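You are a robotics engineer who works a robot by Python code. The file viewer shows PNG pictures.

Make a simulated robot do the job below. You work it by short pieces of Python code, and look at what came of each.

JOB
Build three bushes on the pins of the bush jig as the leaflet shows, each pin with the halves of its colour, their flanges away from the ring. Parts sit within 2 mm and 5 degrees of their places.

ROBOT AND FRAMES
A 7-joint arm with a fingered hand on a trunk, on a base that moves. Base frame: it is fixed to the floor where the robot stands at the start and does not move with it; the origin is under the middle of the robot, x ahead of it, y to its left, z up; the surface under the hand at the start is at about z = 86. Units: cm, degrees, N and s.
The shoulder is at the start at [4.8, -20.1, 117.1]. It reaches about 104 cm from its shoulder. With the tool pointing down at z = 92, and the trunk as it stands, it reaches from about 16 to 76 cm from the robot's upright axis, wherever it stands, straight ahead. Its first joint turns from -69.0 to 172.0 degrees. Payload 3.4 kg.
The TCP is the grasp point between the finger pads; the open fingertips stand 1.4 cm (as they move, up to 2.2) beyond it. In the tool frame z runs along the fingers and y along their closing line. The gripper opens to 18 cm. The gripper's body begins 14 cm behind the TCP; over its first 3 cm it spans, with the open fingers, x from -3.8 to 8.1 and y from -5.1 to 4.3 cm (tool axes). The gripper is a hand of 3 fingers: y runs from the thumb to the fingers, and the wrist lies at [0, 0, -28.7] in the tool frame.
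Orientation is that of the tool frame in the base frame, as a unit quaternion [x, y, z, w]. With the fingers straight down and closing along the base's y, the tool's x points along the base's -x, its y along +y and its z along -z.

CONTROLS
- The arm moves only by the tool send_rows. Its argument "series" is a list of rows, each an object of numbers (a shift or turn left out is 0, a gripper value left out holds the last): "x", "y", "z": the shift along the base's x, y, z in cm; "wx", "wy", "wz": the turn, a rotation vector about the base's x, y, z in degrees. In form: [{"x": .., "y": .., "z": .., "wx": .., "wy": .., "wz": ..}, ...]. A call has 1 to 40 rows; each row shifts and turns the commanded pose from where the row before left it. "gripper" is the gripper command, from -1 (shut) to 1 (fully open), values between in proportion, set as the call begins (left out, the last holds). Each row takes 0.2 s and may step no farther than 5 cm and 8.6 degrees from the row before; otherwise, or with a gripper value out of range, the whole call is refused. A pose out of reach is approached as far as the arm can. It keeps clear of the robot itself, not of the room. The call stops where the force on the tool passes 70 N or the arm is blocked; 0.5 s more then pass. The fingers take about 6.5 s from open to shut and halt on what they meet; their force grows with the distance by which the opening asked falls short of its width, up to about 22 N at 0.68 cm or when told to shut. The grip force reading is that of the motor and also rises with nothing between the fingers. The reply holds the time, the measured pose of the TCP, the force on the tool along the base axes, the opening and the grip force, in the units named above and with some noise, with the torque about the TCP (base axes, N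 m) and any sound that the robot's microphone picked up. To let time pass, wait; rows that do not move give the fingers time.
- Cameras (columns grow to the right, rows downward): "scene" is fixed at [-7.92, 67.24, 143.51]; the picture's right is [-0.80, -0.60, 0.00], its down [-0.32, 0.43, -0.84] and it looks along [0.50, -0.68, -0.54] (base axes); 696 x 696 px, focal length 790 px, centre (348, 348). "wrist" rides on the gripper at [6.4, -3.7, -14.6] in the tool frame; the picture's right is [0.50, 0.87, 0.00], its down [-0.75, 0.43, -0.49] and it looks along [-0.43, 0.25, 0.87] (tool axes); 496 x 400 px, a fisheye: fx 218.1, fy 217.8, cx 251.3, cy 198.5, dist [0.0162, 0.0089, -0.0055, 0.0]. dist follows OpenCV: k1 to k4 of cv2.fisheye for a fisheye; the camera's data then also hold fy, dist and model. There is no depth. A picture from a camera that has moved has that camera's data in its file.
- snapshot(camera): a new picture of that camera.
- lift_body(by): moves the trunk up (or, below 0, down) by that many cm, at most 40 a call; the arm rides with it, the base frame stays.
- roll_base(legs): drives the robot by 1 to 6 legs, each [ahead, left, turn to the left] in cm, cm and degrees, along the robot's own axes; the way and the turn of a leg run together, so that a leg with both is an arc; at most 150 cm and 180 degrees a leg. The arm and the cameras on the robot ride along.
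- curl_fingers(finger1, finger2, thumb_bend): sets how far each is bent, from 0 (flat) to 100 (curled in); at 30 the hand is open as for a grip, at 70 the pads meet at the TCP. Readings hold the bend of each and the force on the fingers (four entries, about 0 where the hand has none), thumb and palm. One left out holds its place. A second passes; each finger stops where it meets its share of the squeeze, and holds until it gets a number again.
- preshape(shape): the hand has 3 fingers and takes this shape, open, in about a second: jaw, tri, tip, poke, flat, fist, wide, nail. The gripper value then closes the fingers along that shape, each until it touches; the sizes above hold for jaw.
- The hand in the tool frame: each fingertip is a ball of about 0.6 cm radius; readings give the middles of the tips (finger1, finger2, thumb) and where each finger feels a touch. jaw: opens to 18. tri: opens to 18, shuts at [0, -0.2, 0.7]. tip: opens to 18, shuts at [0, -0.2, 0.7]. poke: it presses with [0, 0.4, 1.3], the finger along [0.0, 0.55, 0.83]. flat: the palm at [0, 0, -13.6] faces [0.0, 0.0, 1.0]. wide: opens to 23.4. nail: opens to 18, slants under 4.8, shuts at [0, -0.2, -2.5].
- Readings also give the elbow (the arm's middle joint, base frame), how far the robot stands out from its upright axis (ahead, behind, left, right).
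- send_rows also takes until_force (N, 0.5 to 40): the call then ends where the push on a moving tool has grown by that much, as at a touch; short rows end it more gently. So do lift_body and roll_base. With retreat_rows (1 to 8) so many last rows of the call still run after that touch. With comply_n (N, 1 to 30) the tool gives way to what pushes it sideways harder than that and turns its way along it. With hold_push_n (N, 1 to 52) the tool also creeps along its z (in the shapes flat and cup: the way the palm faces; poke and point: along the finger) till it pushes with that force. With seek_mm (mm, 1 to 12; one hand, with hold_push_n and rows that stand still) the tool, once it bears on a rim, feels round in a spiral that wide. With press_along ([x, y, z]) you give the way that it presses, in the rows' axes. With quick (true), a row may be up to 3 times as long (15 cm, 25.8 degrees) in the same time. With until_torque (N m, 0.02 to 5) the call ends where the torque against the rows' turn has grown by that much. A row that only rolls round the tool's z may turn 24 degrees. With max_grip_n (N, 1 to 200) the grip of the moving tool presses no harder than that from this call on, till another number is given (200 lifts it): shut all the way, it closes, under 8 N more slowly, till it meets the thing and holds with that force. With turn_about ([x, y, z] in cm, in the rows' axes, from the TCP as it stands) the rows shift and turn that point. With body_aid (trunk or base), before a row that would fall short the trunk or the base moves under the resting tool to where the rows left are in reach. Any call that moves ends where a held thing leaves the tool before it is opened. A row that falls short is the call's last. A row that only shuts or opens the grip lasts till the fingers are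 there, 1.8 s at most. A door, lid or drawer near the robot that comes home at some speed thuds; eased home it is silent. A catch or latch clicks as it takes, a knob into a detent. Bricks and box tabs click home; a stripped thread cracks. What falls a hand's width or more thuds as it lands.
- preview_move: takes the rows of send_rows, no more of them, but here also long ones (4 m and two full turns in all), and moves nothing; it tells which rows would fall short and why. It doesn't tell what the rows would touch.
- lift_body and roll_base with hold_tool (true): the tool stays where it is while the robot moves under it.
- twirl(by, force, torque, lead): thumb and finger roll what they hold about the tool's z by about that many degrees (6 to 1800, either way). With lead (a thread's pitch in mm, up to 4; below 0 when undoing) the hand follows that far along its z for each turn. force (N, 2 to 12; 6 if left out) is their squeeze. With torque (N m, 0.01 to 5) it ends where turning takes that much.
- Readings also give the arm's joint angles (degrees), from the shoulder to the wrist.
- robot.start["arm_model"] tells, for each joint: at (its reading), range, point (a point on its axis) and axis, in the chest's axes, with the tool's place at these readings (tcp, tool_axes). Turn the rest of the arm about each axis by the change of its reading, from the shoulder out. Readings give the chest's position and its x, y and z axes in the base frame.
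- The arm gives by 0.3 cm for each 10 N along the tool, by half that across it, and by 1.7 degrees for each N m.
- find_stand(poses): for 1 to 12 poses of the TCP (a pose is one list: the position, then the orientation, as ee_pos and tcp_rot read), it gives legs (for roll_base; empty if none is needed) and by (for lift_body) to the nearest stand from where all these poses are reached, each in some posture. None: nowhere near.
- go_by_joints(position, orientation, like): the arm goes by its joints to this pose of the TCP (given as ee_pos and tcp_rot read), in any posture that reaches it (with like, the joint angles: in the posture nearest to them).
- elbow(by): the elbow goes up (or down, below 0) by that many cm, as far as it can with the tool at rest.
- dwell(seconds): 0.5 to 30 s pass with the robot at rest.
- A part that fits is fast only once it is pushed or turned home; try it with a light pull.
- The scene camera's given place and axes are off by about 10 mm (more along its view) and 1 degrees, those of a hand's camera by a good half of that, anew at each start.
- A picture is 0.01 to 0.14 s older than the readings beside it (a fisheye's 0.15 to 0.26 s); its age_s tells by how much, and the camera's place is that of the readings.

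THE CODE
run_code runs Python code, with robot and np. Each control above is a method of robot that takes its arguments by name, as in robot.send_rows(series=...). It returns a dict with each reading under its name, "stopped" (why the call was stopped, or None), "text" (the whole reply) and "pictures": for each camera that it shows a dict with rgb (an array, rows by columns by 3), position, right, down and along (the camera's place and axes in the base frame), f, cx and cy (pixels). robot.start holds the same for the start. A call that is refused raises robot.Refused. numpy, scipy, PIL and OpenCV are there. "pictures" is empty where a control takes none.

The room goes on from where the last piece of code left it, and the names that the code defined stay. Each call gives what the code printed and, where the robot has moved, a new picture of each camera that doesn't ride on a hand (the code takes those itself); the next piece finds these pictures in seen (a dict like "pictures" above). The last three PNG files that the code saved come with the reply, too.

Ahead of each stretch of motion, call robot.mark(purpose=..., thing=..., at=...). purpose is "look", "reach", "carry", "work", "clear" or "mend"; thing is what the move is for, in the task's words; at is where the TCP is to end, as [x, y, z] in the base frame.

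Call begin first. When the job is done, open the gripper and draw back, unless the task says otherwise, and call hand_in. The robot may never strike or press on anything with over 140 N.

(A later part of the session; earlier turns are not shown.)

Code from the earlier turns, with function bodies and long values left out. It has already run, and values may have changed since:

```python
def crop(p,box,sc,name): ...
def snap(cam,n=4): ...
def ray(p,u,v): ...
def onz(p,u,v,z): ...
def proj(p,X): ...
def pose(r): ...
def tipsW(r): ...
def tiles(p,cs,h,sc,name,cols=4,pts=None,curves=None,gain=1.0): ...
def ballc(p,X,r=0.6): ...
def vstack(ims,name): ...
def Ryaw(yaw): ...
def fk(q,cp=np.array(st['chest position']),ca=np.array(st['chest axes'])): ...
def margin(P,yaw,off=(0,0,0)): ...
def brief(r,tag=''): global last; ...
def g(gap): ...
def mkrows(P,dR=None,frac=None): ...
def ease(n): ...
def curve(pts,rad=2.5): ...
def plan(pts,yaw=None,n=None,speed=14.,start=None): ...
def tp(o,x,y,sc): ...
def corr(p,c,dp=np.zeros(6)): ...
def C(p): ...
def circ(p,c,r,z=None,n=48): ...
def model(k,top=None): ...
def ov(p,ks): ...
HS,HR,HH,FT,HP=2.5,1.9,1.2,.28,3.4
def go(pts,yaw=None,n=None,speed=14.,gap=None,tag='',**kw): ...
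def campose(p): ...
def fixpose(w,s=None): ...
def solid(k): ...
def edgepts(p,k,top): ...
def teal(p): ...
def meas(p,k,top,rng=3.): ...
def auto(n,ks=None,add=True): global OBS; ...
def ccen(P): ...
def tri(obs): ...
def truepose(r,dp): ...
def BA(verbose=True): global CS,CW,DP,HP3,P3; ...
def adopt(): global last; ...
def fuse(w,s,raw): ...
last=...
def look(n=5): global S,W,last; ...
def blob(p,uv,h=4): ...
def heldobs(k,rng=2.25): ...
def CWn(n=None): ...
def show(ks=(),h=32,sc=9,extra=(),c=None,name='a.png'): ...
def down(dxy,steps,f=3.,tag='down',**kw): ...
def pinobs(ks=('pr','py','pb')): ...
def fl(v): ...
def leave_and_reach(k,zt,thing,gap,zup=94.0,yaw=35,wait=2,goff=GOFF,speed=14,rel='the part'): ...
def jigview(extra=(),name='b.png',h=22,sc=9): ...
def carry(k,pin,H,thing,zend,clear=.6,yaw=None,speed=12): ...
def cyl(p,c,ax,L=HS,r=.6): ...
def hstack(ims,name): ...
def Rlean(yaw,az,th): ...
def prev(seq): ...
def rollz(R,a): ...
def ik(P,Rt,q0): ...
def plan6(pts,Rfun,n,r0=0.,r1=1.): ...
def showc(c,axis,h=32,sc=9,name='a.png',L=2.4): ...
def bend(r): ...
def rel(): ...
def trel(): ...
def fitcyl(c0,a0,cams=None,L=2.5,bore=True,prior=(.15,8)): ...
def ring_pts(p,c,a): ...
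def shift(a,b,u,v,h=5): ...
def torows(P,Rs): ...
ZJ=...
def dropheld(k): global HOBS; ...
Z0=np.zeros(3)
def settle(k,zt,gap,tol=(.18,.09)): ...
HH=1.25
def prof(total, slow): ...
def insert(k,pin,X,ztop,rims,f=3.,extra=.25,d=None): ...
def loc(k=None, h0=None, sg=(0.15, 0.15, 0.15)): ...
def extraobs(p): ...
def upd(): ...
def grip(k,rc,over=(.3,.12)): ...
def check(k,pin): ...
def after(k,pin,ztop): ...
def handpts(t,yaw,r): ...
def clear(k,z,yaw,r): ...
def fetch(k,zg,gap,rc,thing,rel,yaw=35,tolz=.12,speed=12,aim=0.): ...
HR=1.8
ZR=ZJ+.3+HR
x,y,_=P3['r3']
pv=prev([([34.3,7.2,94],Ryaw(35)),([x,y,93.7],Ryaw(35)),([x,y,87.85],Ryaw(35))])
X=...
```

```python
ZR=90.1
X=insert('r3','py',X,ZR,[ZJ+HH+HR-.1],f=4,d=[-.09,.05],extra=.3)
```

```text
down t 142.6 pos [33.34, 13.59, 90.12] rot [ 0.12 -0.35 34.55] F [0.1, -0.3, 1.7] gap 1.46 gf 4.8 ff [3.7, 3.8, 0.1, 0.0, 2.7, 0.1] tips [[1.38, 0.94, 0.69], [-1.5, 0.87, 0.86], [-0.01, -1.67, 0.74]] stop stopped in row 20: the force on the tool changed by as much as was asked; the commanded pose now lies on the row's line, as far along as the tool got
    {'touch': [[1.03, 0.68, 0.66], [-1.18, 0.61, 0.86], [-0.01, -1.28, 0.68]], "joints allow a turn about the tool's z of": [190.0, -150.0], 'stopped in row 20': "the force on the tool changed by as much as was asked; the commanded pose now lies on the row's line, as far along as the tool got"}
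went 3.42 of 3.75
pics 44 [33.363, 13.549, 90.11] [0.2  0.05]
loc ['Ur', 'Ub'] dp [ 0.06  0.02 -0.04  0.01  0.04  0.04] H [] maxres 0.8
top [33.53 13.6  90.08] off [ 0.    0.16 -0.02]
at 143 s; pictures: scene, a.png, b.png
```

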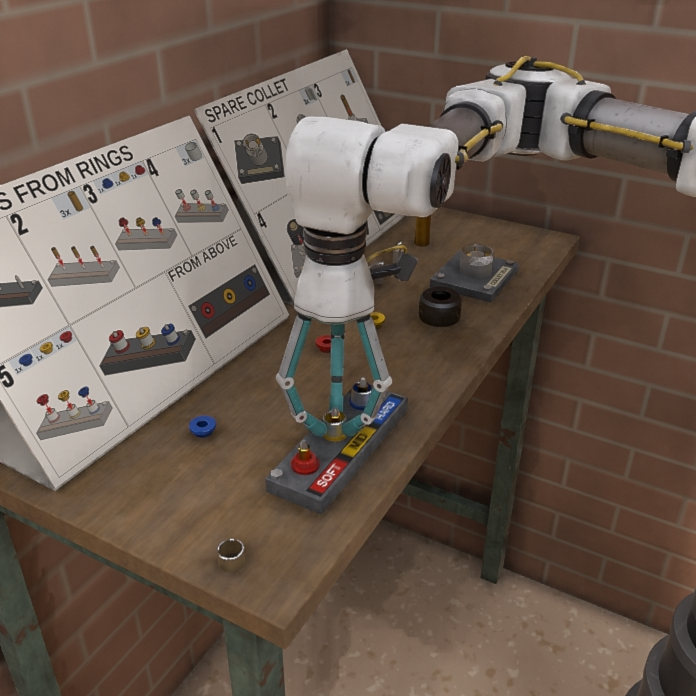

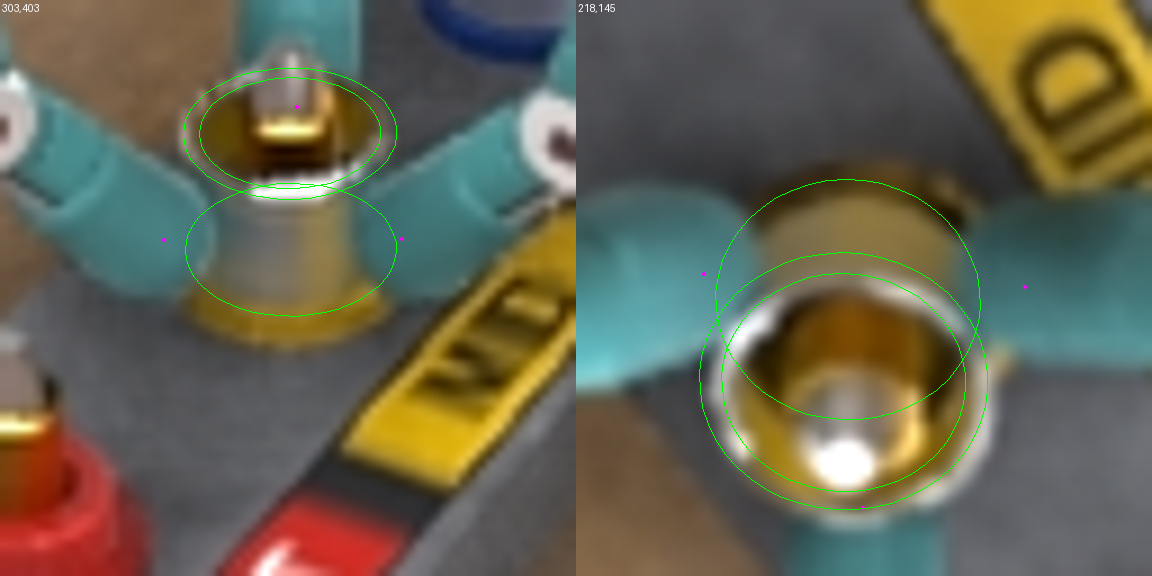

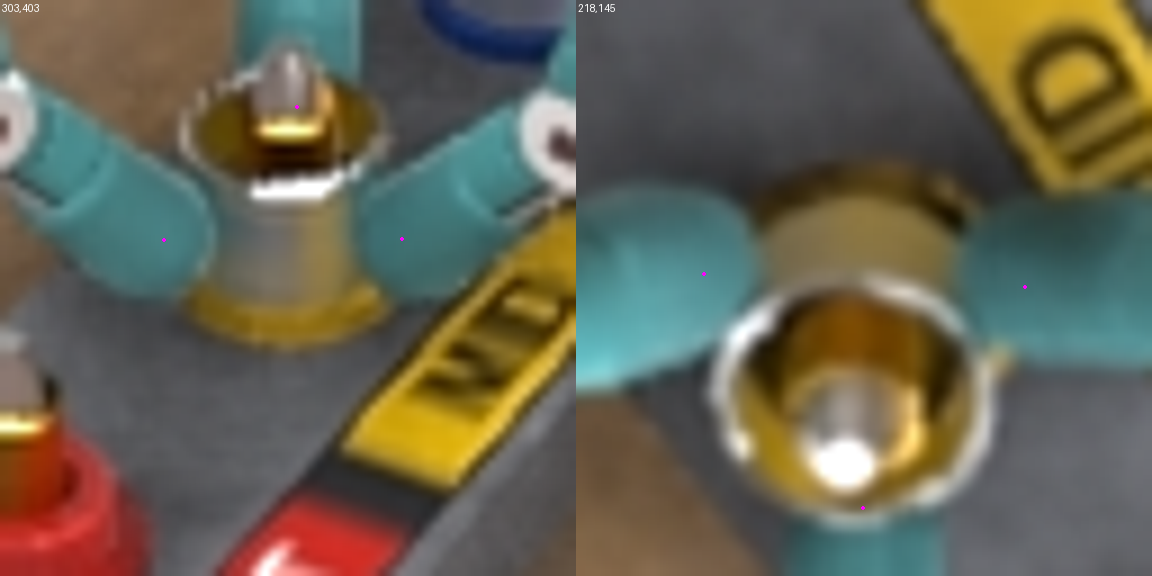

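```python
def leave_and_reach(k,zt,thing,gap,zup=94.0,yaw=35,goff=Z0,speed=14,rel='the part'):
    t,R=pose(last);tg=np.r_[P3[k][:2],zt]
    robot.mark(purpose='clear',thing=rel,at=fl([t[0],t[1],zup]))
    r=robot.send_rows(series=[dict(x=0.)]*2,gripper=g(gap));brief(r,'open')
    robot.mark(purpose='reach',thing=thing,at=fl(tg))
    t2=np.array(r['ee_pos']);rows=plan([[t[0],t[1],zup+.9],[tg[0],tg[1],zup+.6],tg],yaw,None,speed,start=.6*t+.4*t2)
    r=robot.send_rows(series=rows);brief(r,'reach');print('aim',tg.round(2))
if fetch('r1',87.85,3.9,1.73,'third steel ring','second steel ring',yaw=35,tolz=.25,speed=12):
    X=carry('r1','pr',HR,'third steel ring, onto the red pin',90.1,speed=11,yaw=35,clear=.3)
```

```text
open t 143.6 pos [33.36, 13.58, 90.07] rot [ 0.   -0.35 34.55] F [0.0, 0.8, 0.1] gap 3.5 gf 0.1 ff [0.0, 0.1, 0.0, 0.1, 0.0, 0.0] tips [[2.08, 1.11, 0.74], [-2.29, 1.35, 0.78], [0.06, -2.55, 0.67]] stop None
    {'mean force': [-0.16, -0.1, 0.81], "joints allow a turn about the tool's z of": [190.0, -150.0]}
reach t 147.0 pos [30.98, 32.7, 87.85] rot [-0.12  0.   35.17] F [0.7, -0.2, -0.4] gap 3.79 gf 0.1 ff [0.0, 0.0, 0.0, 0.0, 0.0, 0.0] tips [[2.24, 1.24, 0.78], [-2.2, 1.31, 0.71], [-0.03, -2.6, 0.67]] stop None
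    {"joints allow a turn about the tool's z of": [190.0, -150.0]}
aim [31.05 32.72 87.85]
pics 45 [31.053, 32.639, 87.791] [ 0.   -0.18]
loc ['r1', 'Ub'] dp [ 0.05 -0.03  0.02 -0.03 -0.05  0.02] H [] maxres 0.7
[31.11 32.61 87.81] [-0.06  0.11  0.04]
settle [-0.06  0.11  0.04]
grip t 148.3 pos [30.99, 32.71, 87.86] rot [-0.12  0.   35.17] F [0.6, -0.2, 0.6] gap 1.49 gf 4.1 ff [3.5, 3.7, 0.0, 0.1, 1.8, 0.0] tips [[1.52, 0.82, 0.81], [-1.45, 0.78, 0.79], [0.01, -1.76, 0.74]] stop None
    {'mean force': [-0.12, 0.06, 0.23], 'touch': [[1.03, 0.58, 0.8], [-1.14, 0.61, 0.86], [0.02, -1.26, 0.66]]}
pics 46 [31.064, 32.651, 87.797] [ 0.01 -0.18]
centre [ 0.05 -0.05] 1.71 True
loc ['Ub'] dp [ 0.02  0.01  0.02 -0.02 -0.03  0.04] H [] maxres 0.2
held S [-1.52 -1.23] 3.6 0.66; held W [-1.32  0.91] 2.6 0.72; loc ['Ub'] dp [0.05 0.01 0.03 0.02 0.02 0.02] H [-0.07 -0.11 -0.01] maxres 1.1
hand [31.11 32.67 87.82]
carry t 151.0 pos [32.53, 19.85, 93.48] rot [ 0.    0.   35.17] F [0.3, 0.5, -0.8] gap 1.5 gf 4.9 ff [3.6, 4.0, 0.1, 0.0, 2.0, 0.0] tips [[1.43, 0.97, 0.84], [-1.53, 0.96, 0.86], [-0.01, -1.63, 0.73]] stop None
    {'touch': [[0.99, 0.85, 0.81], [-1.14, 0.65, 0.76], [-0.01, -1.23, 0.7]], "joints allow a turn about the tool's z of": [190.0, -150.0]}
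pics 47 [32.585, 19.795, 93.517] [ 0.02 -0.07]
held S [-0.49  0.73] 2.6 0.67; held W [1.42 1.75] 1.9 0.72; loc ['Ur'] dp [ 0.    0.02 -0.01  0.03 -0.01  0.09] H [-0.12  0.05 -0.06] maxres 1.1
top [32.65 19.93 93.56] pin [32.72 19.79 91.42] d [ 0.06 -0.14 -2.14]
at 151 s; pictures: scene, g.png, a.png, b.png
```

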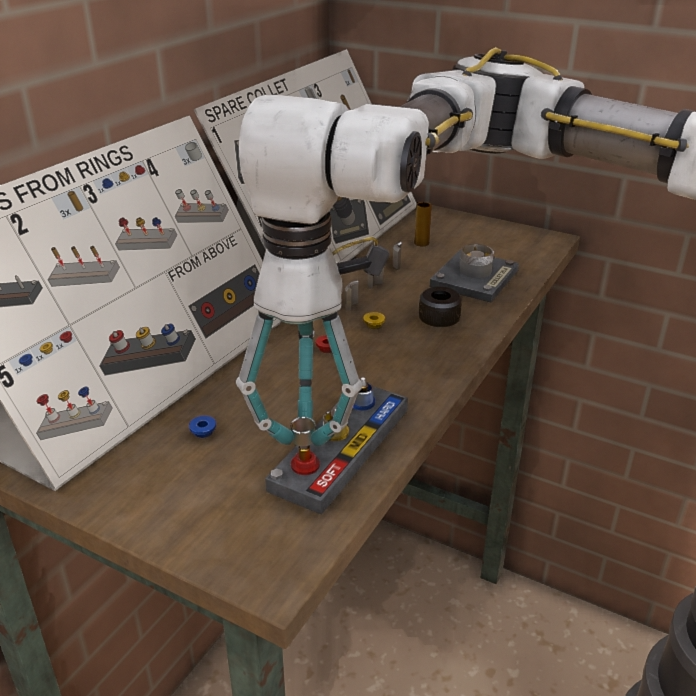

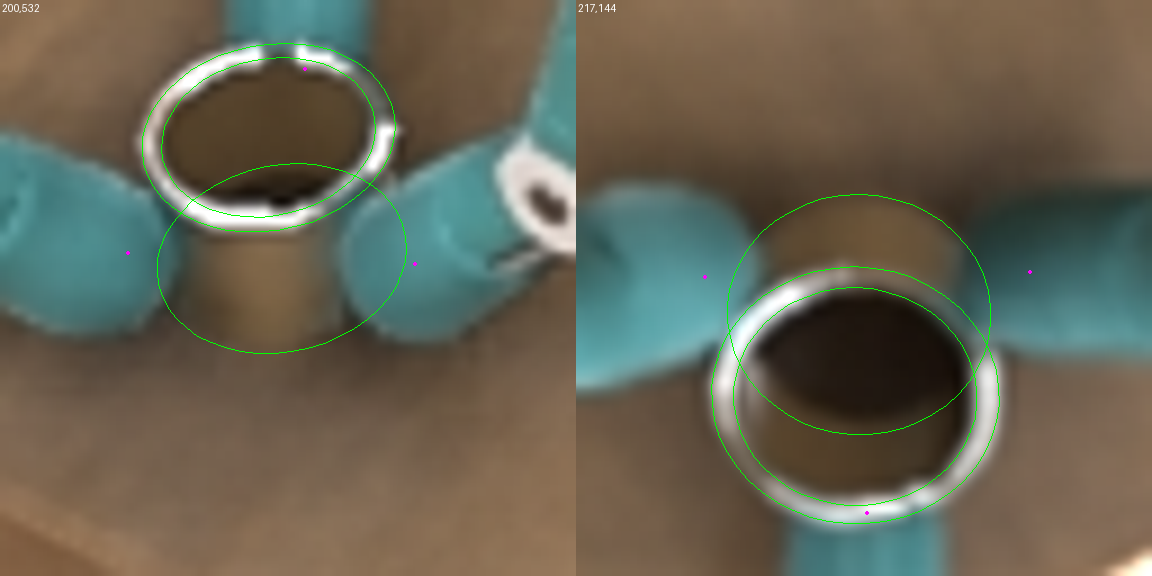

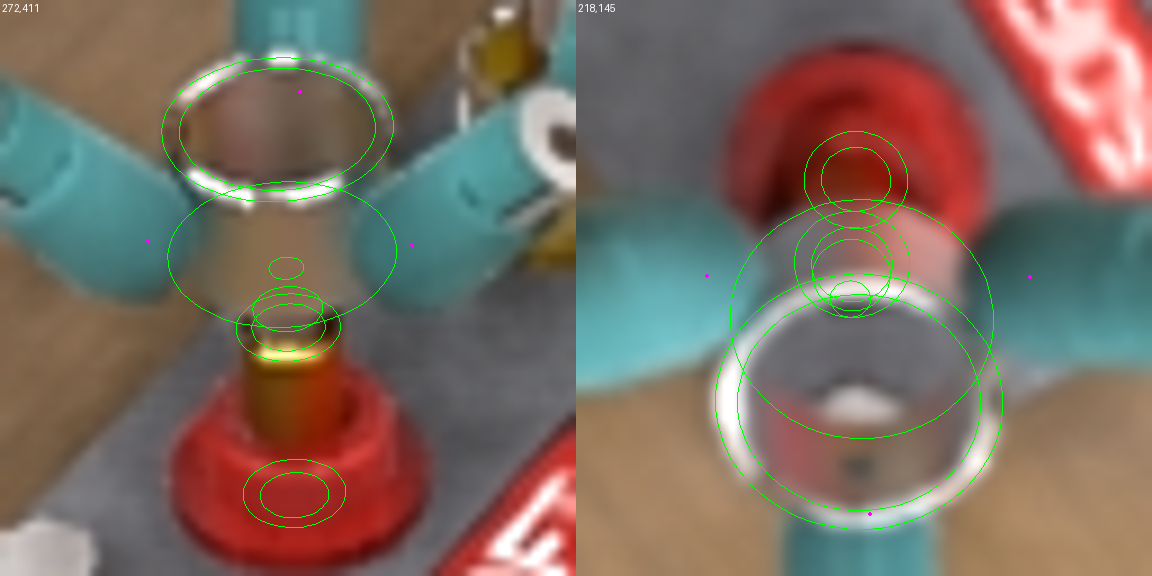

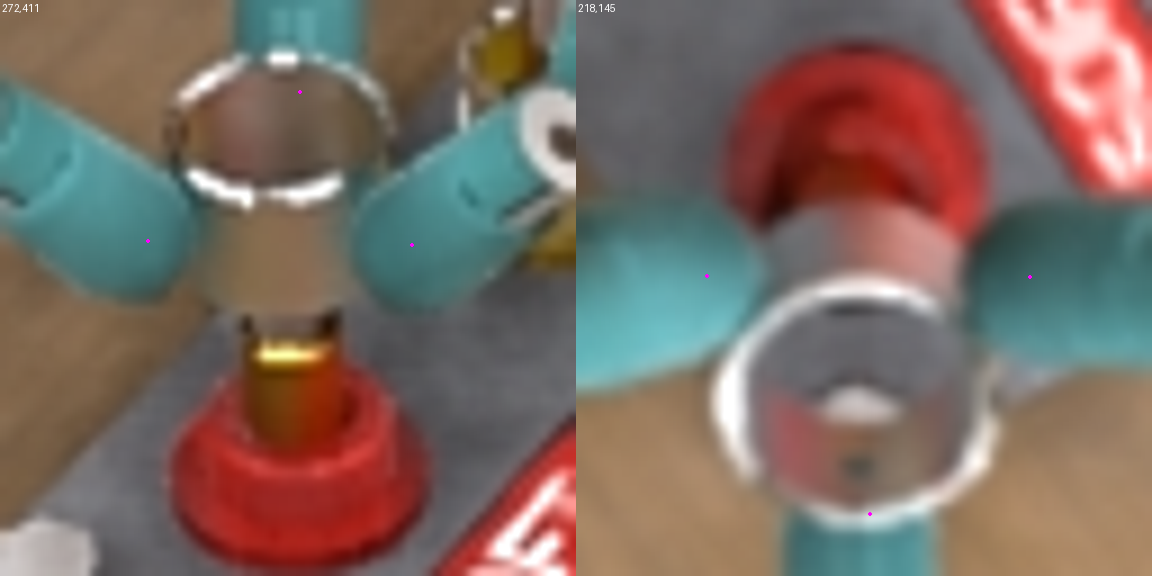

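```python
X=insert('r1','pr',X,ZR,[ZJ+HH+HR-.1],f=4,d=[.06,-.17],extra=.3)
```

```text
down t 155.4 pos [32.71, 19.63, 90.01] rot [-0.12  0.   35.17] F [-0.9, 0.4, 1.0] gap 1.58 gf 4.9 ff [3.4, 3.5, 0.1, 0.1, 2.4, 0.0] tips [[1.29, 0.97, 0.83], [-1.53, 0.96, 0.86], [-0.01, -1.63, 0.73]] stop stopped in row 20: the force on the tool changed by as much as was asked; the commanded pose now lies on the row's line, as far along as the tool got
    {'touch': [[1.06, 0.67, 0.79], [-1.07, 0.57, 0.72], [0.04, -1.25, 0.7]], "joints allow a turn about the tool's z of": [190.0, -150.0], 'stopped in row 20': "the force on the tool changed by as much as was asked; the commanded pose now lies on the row's line, as far along as the tool got"}
went 3.49 of 3.76
pics 48 [32.746, 19.652, 90.004] [-0.01 -0.19]
loc [] dp [ 0.  0.  0. -0. -0. -0.] H [] maxres None
top [32.81 19.76 90.06] off [ 0.1  -0.03 -0.04]
at 155 s; pictures: scene, a.png, b.png
```

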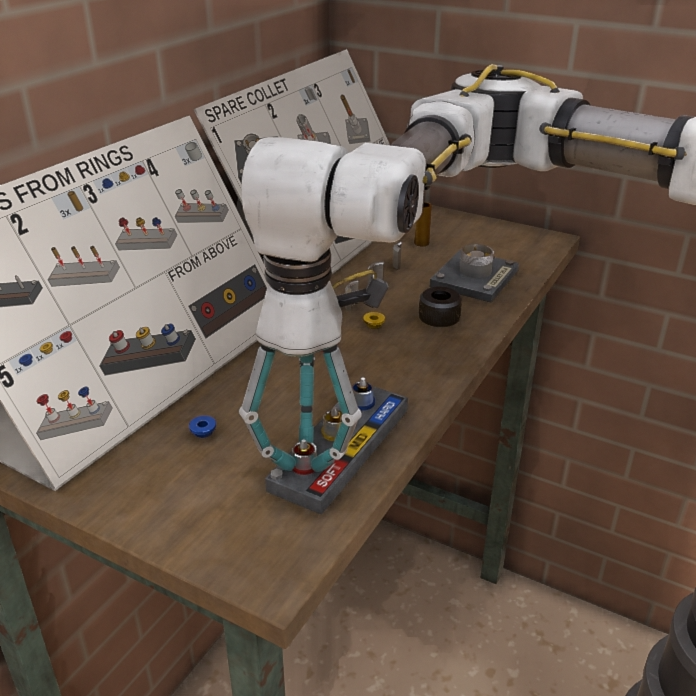

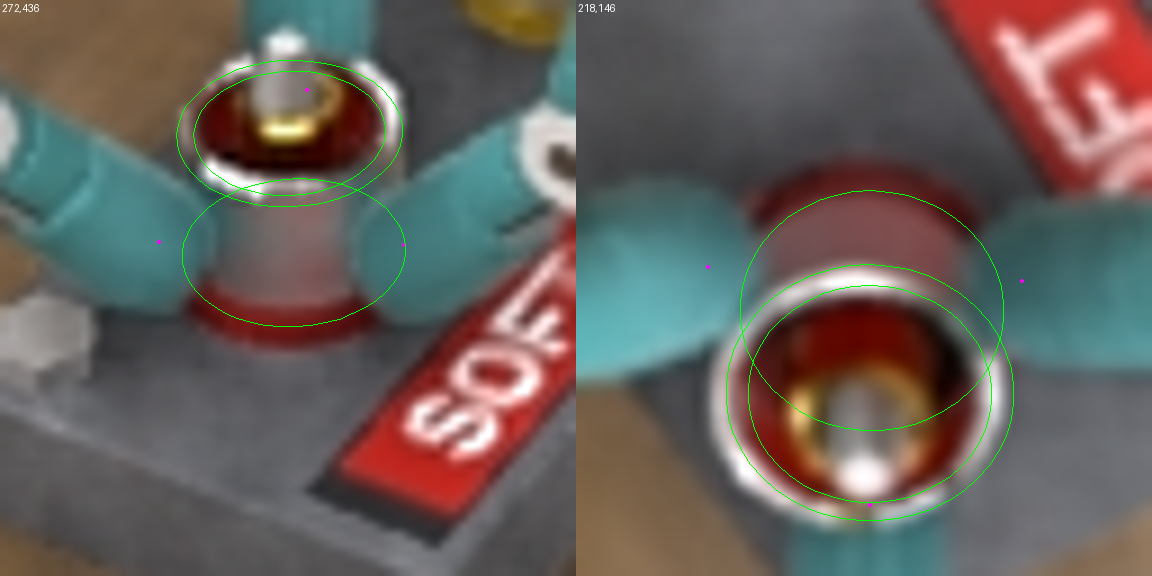

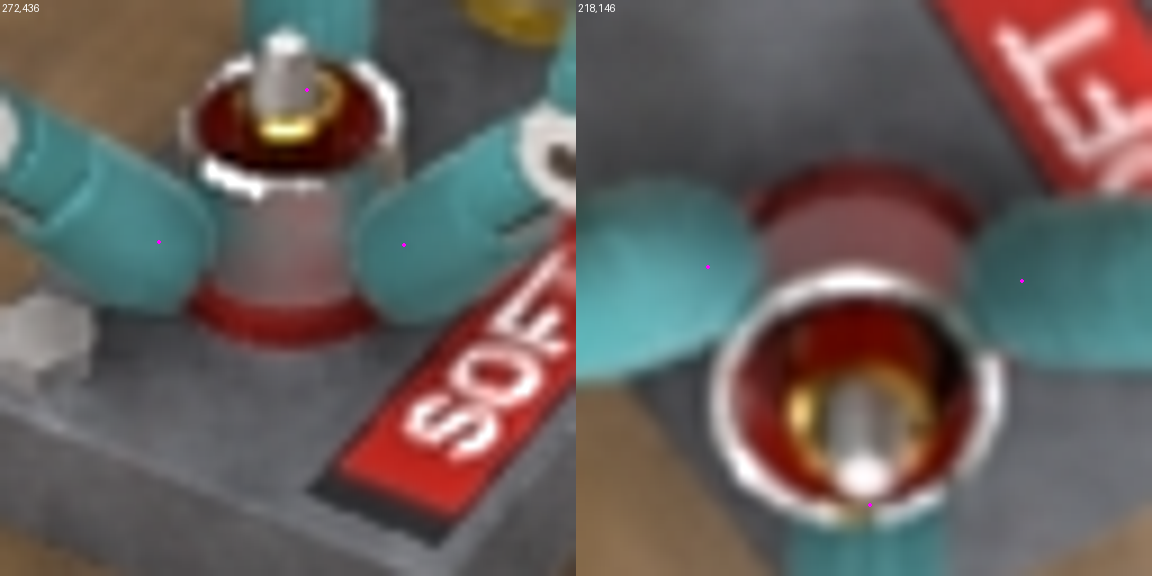

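```python
ok=fetch('Ub',87.88,4.3,1.95,'blue half, flange up','third steel ring',yaw=35,tolz=.1,speed=11)
p=C(S);jigview(sum([model('r',np.r_[P3[k][:2],ZR]) for k in('pr','py','pb')],[]))
```

```text
open t 156.8 pos [32.74, 19.62, 90.01] rot [-0.12  0.   35.17] F [-0.3, 0.4, -0.1] gap 4.35 gf 0.1 ff [0.1, 0.0, 0.1, 0.0, 0.0, 0.1] tips [[2.39, 1.44, 0.67], [-2.39, 1.37, 0.75], [0.0, -2.66, 0.68]] stop None
    {'mean force': [0.08, -0.09, 0.21], "joints allow a turn about the tool's z of": [190.0, -150.0]}
reach t 160.0 pos [47.12, 20.59, 87.94] rot [ 0.12 -0.12 34.66] F [0.7, -0.2, -0.6] gap 4.35 gf 0.0 ff [0.2, 0.0, 0.1, 0.0, 0.0, 0.0] tips [[2.39, 1.44, 0.67], [-2.39, 1.37, 0.75], [0.0, -2.66, 0.68]] stop None
    {"joints allow a turn about the tool's z of": [220.0, -130.0]}
aim [47.14 20.56 87.88]
pics 49 [47.125, 20.619, 87.92] [0.01 0.13]
loc ['Ub'] dp [-0.03 -0.08 -0.04 -0.    0.   -0.  ] H [] maxres 0.6
[47.09 20.54 87.88] [ 0.05  0.02 -0.  ]
settle [ 0.05  0.02 -0.  ]
grip t 161.4 pos [47.12, 20.61, 87.96] rot [ 0.12 -0.12 34.8 ] F [0.7, 0.6, -0.2] gap 1.87 gf 5.3 ff [3.2, 3.1, 0.0, 0.0, 3.3, 0.0] tips [[1.6, 0.93, 0.72], [-1.59, 0.89, 0.89], [0.04, -2.01, 0.69]] stop None
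    {'mean force': [-0.24, 0.14, 0.25], 'touch': [[1.17, 0.65, 0.84], [-1.31, 0.75, 0.78], [0.05, -1.57, 0.74]]}
pics 50 [47.12, 20.643, 87.941] [0.01 0.14]
centre [ 0.02 -0.11] 1.9 True
loc [] dp [ 0.  0.  0. -0. -0. -0.] H [] maxres None
held S [-0.39 -0.05] 1.9 0.6; held W [-0.06  0.95] 1.9 0.74; loc [] dp [-0.01 -0.02  0.   -0.    0.   -0.  ] H [-0.05 -0.08  0.62] maxres 0.6
hand [47.11 20.63 87.94]
at 161 s; pictures: scene, a.png, g.png, b.png
```

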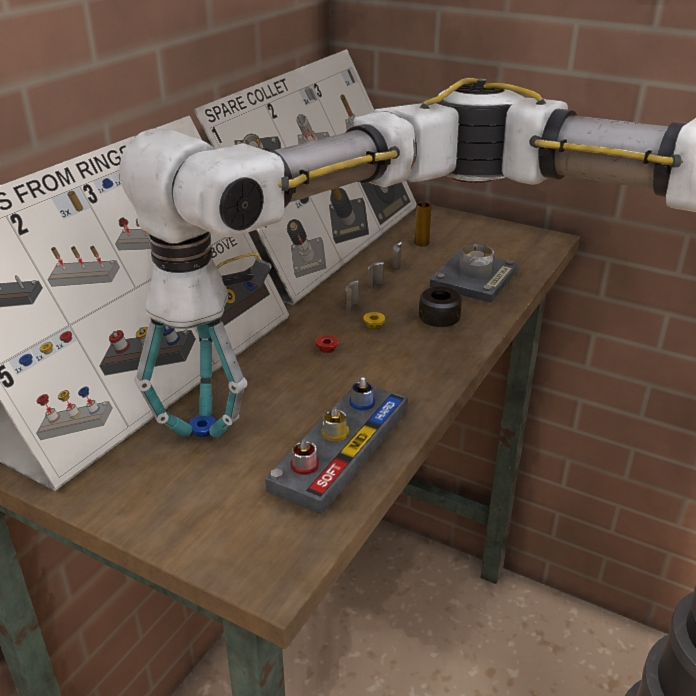

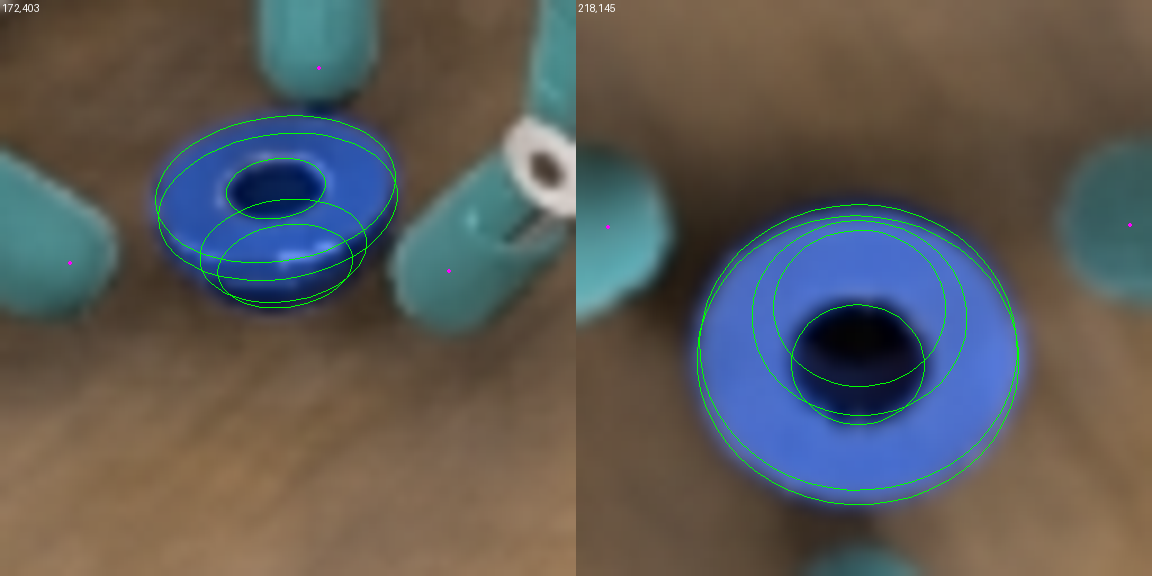

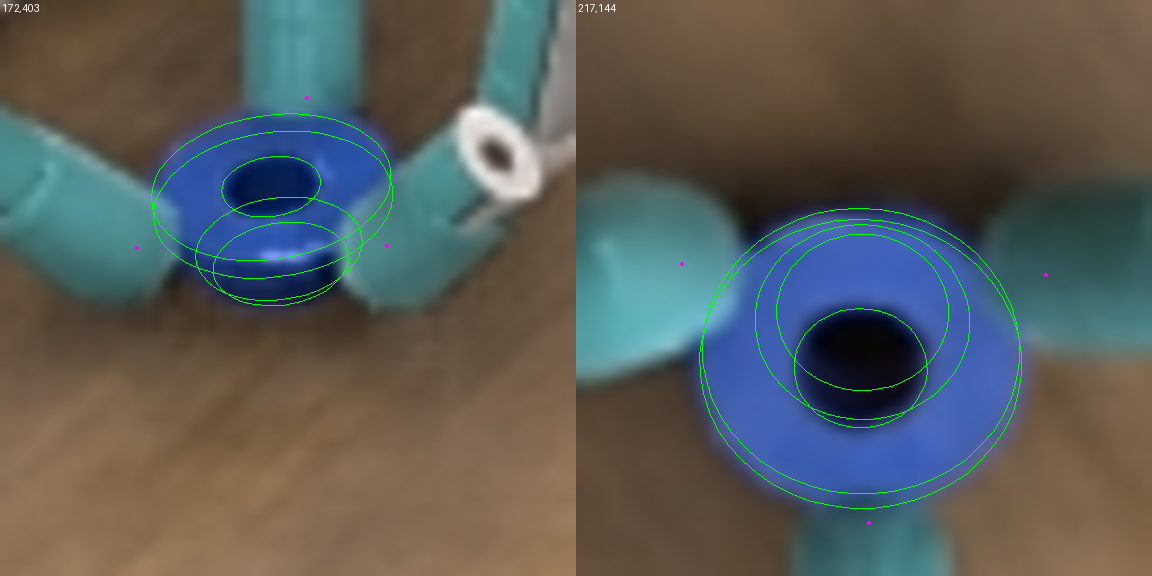

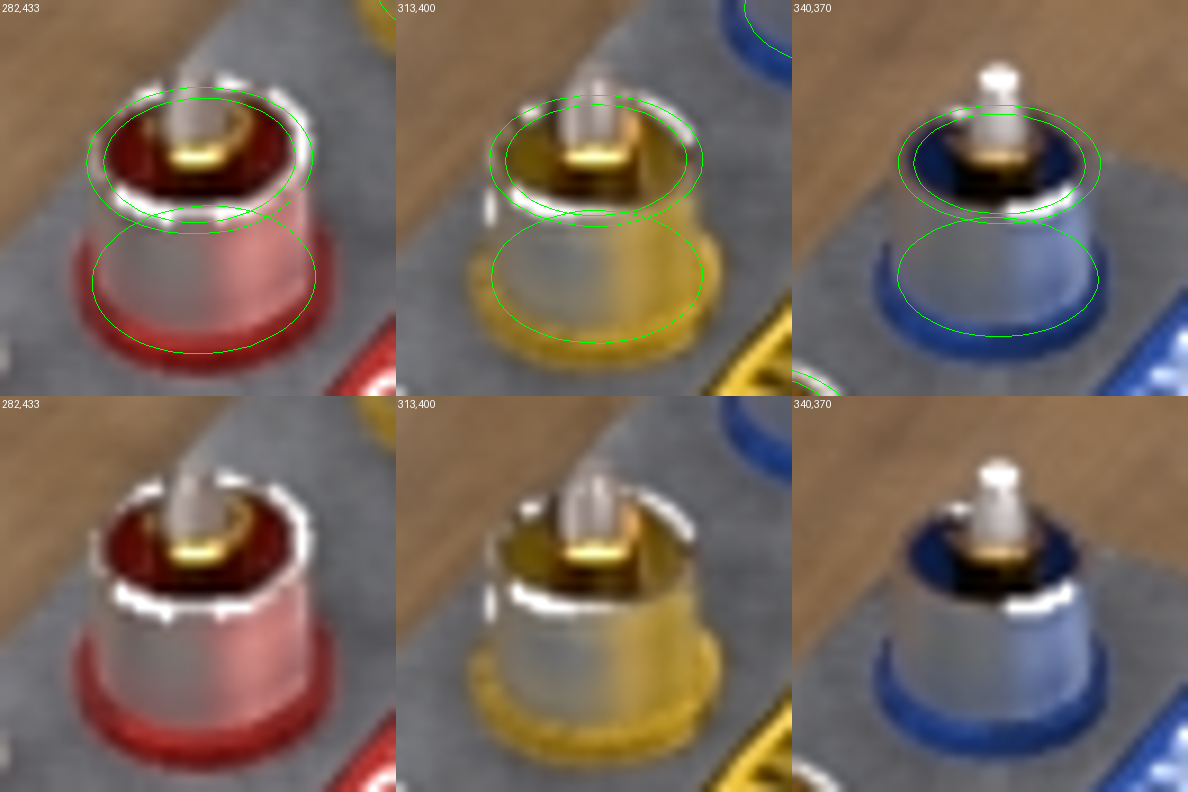

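```python
def check(k,pin):
    look();t,R=loc(k,HP3[k].copy())
    X=t+R@HP3[k];print('top',X.round(2),'pin',P3[pin].round(2),'d',(P3[pin]-X).round(2))
    c=np.r_[P3[pin][:2],0]
    show([],extra=model(k,X)+[(c,.2,P3[pin][2]),(c,1.3,ZR+.05),(c,1.52,ZJ+.15)],h=32,sc=9);show([],name='b.png',h=32,sc=9);return X
def extraobs(p):
    out=[]
    for k in('pr','py','pb'):
        uv=proj(p,P3[k])[0]
        if not(12<uv[0]<480 and 12<uv[1]<385) or np.hypot(uv[0]-250,uv[1]-180)<30 or teal(W)[int(uv[1]),int(uv[0])]: continue
        q,c=blob(W,uv,3)
        if c>70 and np.abs(q-uv).max()<1.8: out.append((k,q,.5))
    return out
X=carry('Ub','pb',HH,'blue upper half, onto the blue pin',90.5,speed=11,yaw=35,clear=.3)
```

```text
carry t 164.5 pos [34.31, 7.16, 93.47] rot [ 0.12 -0.12 34.66] F [-0.4, -0.2, 0.3] gap 1.88 gf 5.1 ff [3.0, 3.2, 0.1, 0.1, 3.3, 0.0] tips [[1.6, 0.93, 0.72], [-1.59, 0.89, 0.89], [0.04, -2.01, 0.69]] stop None
    {'touch': [[1.16, 0.7, 0.83], [-1.32, 0.73, 0.78], [-0.01, -1.61, 0.65]], "joints allow a turn about the tool's z of": [200.0, -140.0]}
pics 51 [34.327, 7.108, 93.482] [0.03 0.21]
held S [0.92 0.2 ] 2.1 0.63; held W [0.23 0.14] 1.6 0.72; loc ['Ur', 'Uy'] dp [ 0.01  0.11  0.03  0.01 -0.12  0.3 ] H [-0.03 -0.06  0.61] maxres 2.4
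top [34.4   7.19 92.91] pin [34.35  7.11 91.42] d [-0.05 -0.08 -1.48]
at 164 s; pictures: scene, a.png, b.png
```

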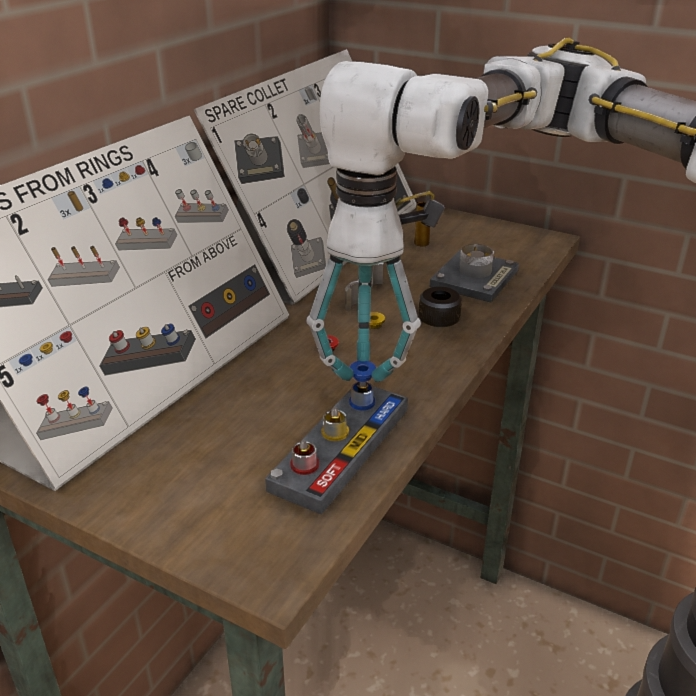

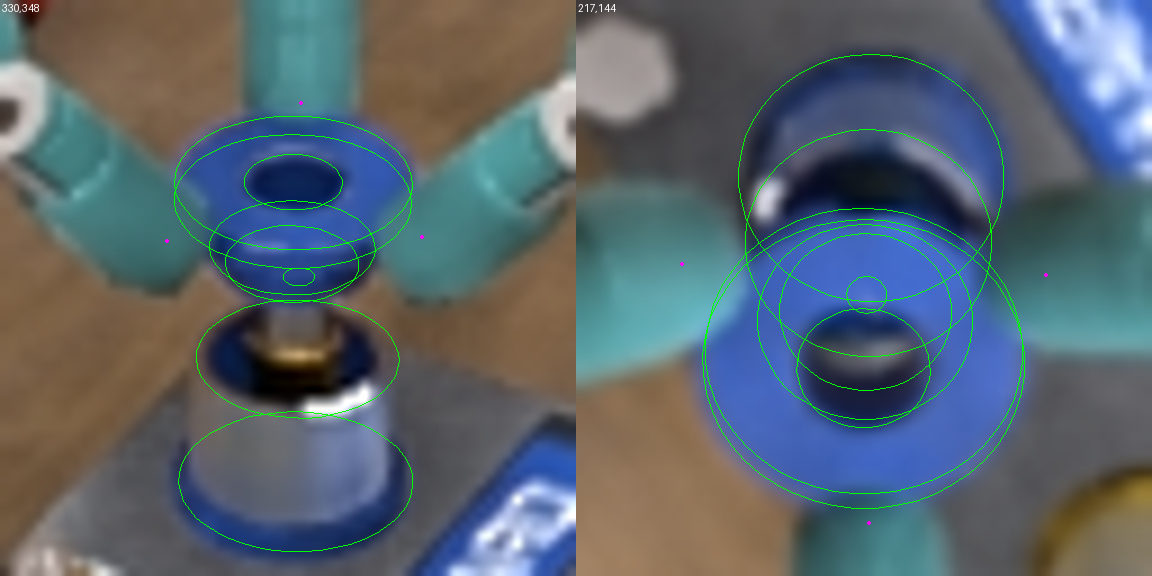

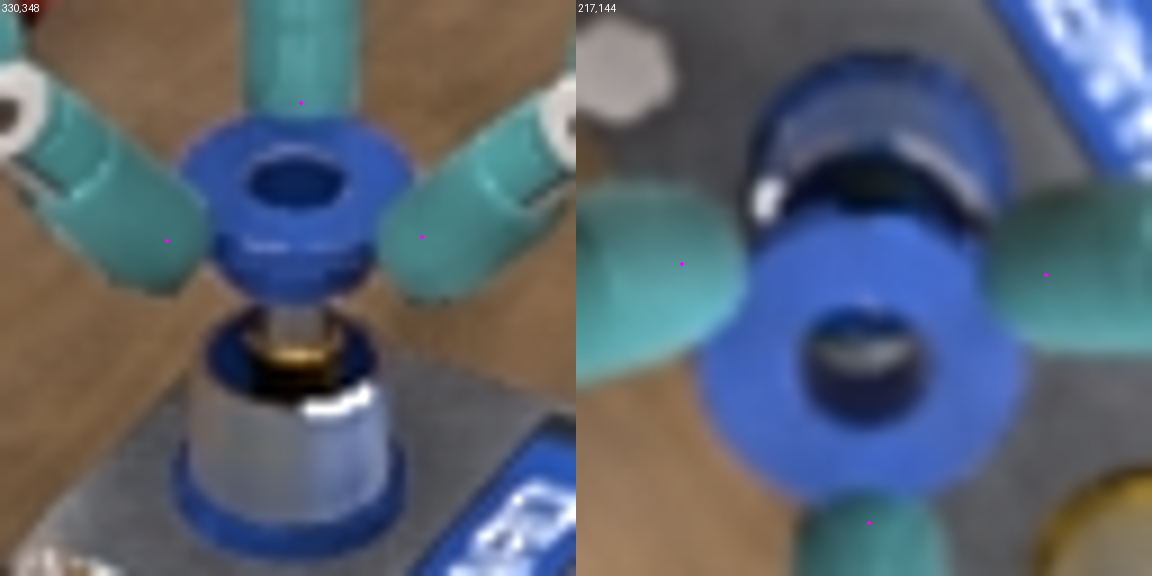

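```python
ZU=90.48
X=insert('Ub','pb',X,ZU,[ZJ+HS+HH-.05,ZR+HH],f=3.5,d=[-.03,.06],extra=.3)
```

```text
down t 169.1 pos [34.13, 7.38, 91.22] rot [ 0.12 -0.12 34.8 ] F [0.4, -0.3, 1.7] gap 1.87 gf 4.6 ff [3.5, 3.5, 0.0, 0.1, 3.4, 0.0] tips [[1.6, 0.93, 0.72], [-1.59, 0.89, 0.89], [0.04, -2.01, 0.69]] stop stopped in row 21: the force on the tool changed by as much as was asked; the commanded pose now lies on the row's line, as far along as the tool got
    {'touch': [[1.19, 0.78, 0.81], [-1.27, 0.7, 0.78], [0.01, -1.56, 0.67]], "joints allow a turn about the tool's z of": [200.0, -140.0], 'stopped in row 21': "the force on the tool changed by as much as was asked; the commanded pose now lies on the row's line, as far along as the tool got"}
went 2.29 of 2.73
pics 52 [34.189, 7.277, 91.212] [-0.    0.18]
loc ['Ur', 'Uy', 'pr'] dp [-0.04 -0.02 -0.08  0.    0.02 -0.08] H [] maxres 1.6
top [34.21  7.22 90.53] off [-0.14  0.12  0.05]
at 169 s; pictures: scene, a.png, b.png
```

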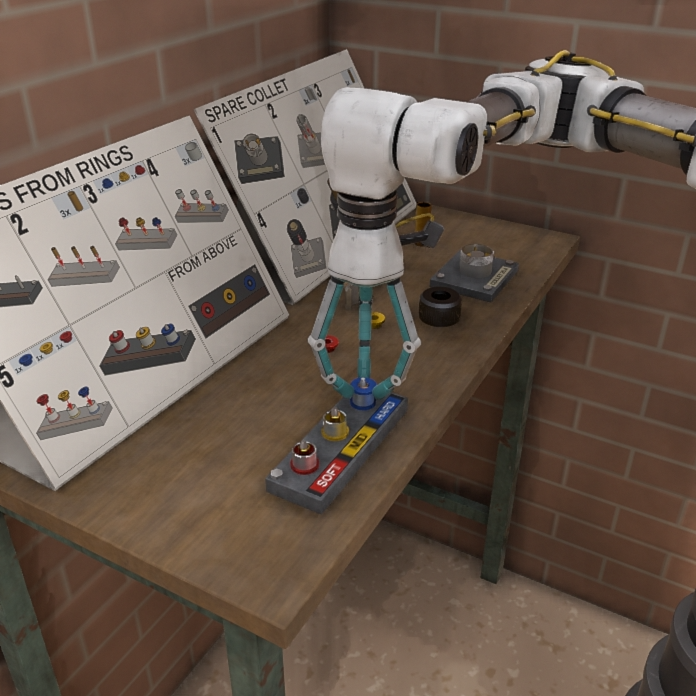

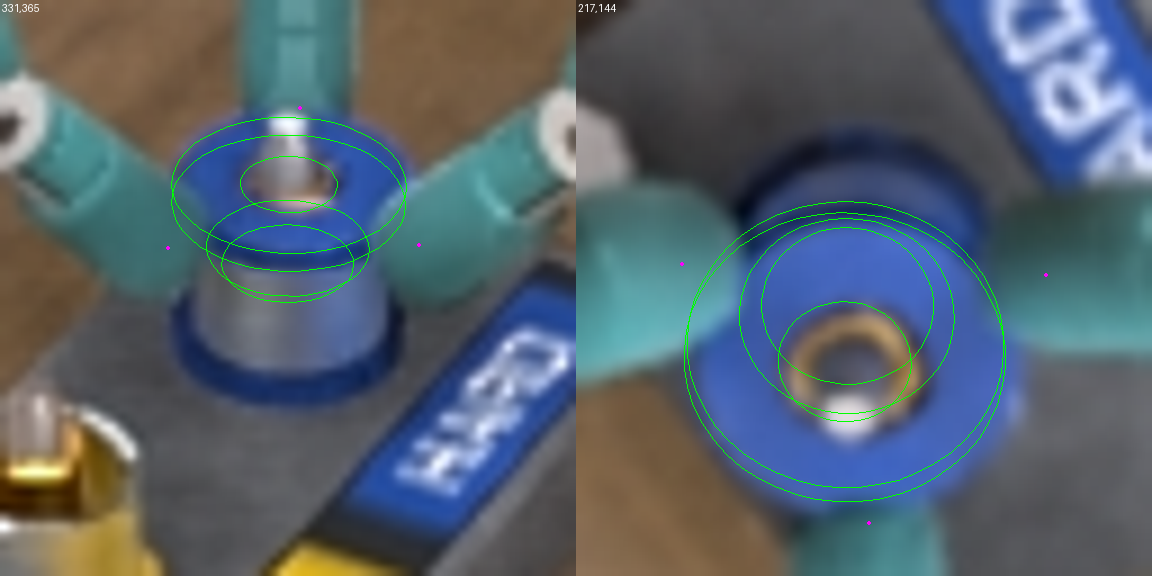

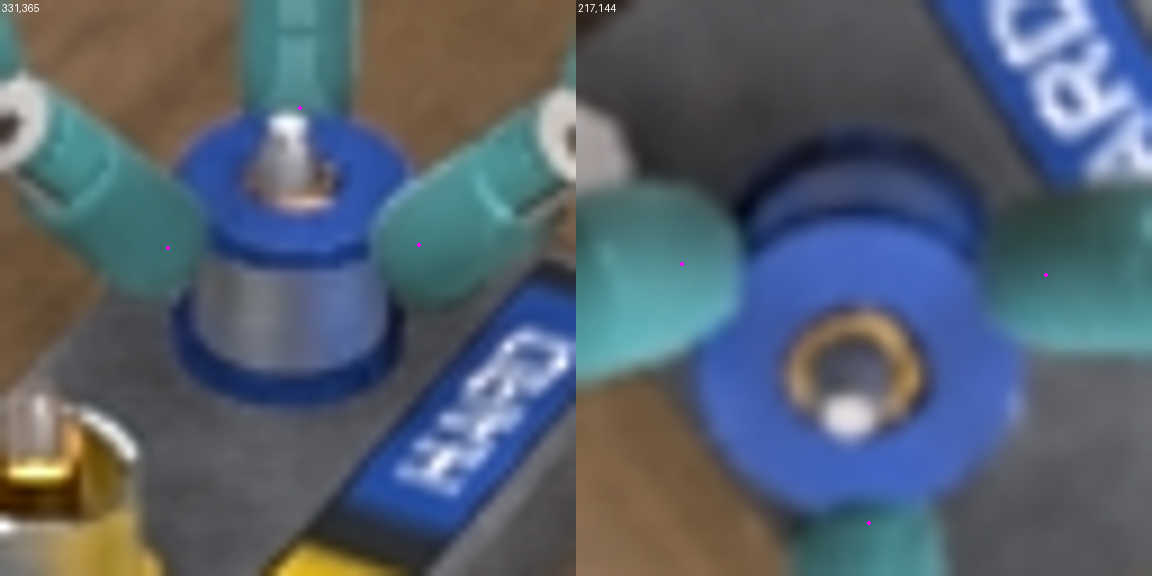

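```python
if fetch('Uy',87.88,4.3,1.95,'yellow half, flange up','blue upper half',yaw=22,tolz=.1,speed=12):
    X=carry('Uy','py',HH,'yellow upper half, onto the yellow pin',90.5,speed=12,yaw=35,clear=.3)
```

```text
open t 170.1 pos [34.27, 7.12, 91.09] rot [ 0.12 -0.12 34.8 ] F [0.5, -0.5, -0.1] gap 4.04 gf 0.1 ff [0.0, 0.0, 0.0, 0.0, 0.0, 0.0] tips [[2.43, 1.35, 0.82], [-2.37, 1.21, 0.83], [-0.01, -2.85, 0.75]] stop None
    {'mean force': [0.11, 0.17, 0.76], "joints allow a turn about the tool's z of": [200.0, -140.0]}
reach t 173.4 pos [45.29, -10.78, 87.85] rot [ 0.12  0.12 22.37] F [0.3, -0.3, -0.3] gap 4.36 gf 0.1 ff [0.1, 0.1, 0.0, 0.0, 0.0, 0.1] tips [[2.41, 1.4, 0.72], [-2.38, 1.46, 0.73], [-0.01, -2.85, 0.75]] stop None
    {"joints allow a turn about the tool's z of": [210.0, -120.0]}
aim [ 45.23 -10.71  87.88]
pics 53 [45.35, -10.837, 87.859] [-0.21  0.07]
loc ['Ur', 'Uy', 'pb'] dp [-0.12  0.08  0.05  0.07 -0.03  0.01] H [] maxres 1.9
[ 45.23 -10.76  87.91] [-0.    0.05 -0.03]
settle [-0.    0.05 -0.03]
grip t 174.8 pos [45.29, -10.8, 87.88] rot [ 0.12  0.12 22.37] F [-0.1, -0.9, 0.6] gap 1.87 gf 4.0 ff [3.2, 3.4, 0.1, 0.0, 2.7, 0.0] tips [[1.72, 0.94, 0.83], [-1.66, 1.02, 0.76], [0.01, -1.94, 0.77]] stop None
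    {'mean force': [-0.05, -0.01, 0.15], 'touch': [[1.27, 0.76, 0.82], [-1.24, 0.79, 0.8], [-0.1, -1.48, 0.79]]}
pics 54 [45.348, -10.858, 87.89] [-0.19  0.06]
centre [0.01 0.01] 1.95 True
loc ['Ur', 'pb'] dp [-0.06  0.1   0.01 -0.03 -0.05  0.06] H [] maxres 1.4
held S [-0.03 -0.46] 2.2 0.61; held W [-1.2   0.43] 2.3 0.81; loc ['Ur', 'pb'] dp [-0.08  0.08  0.02 -0.02 -0.05  0.04] H [-0.06 -0.06  0.58] maxres 1.6
hand [ 45.27 -10.78  87.91]
carry t 178.7 pos [33.39, 13.42, 93.58] rot [ 0.    0.   34.69] F [-0.1, 0.5, -0.3] gap 1.85 gf 5.3 ff [3.6, 3.8, 0.1, 0.0, 3.4, 0.0] tips [[1.63, 0.99, 0.82], [-1.67, 1.04, 0.82], [0.02, -1.91, 0.63]] stop None
    {'touch': [[1.33, 0.78, 0.84], [-1.21, 0.85, 0.77], [-0.09, -1.44, 0.72]], "joints allow a turn about the tool's z of": [190.0, -150.0]}
pics 55 [33.388, 13.444, 93.581] [-0.   -0.07]
held S [0.28 0.67] 2.3 0.66; held W [1.23 0.47] 2.1 0.74; loc ['Ur', 'pr'] dp [ 0.03 -0.02 -0.04  0.01  0.01 -0.01] H [-0.04  0.05  0.58] maxres 1.7
top [33.42 13.49 92.96] pin [33.53 13.45 91.42] d [ 0.11 -0.04 -1.54]
at 179 s; pictures: scene, g.png, a.png, b.png
```

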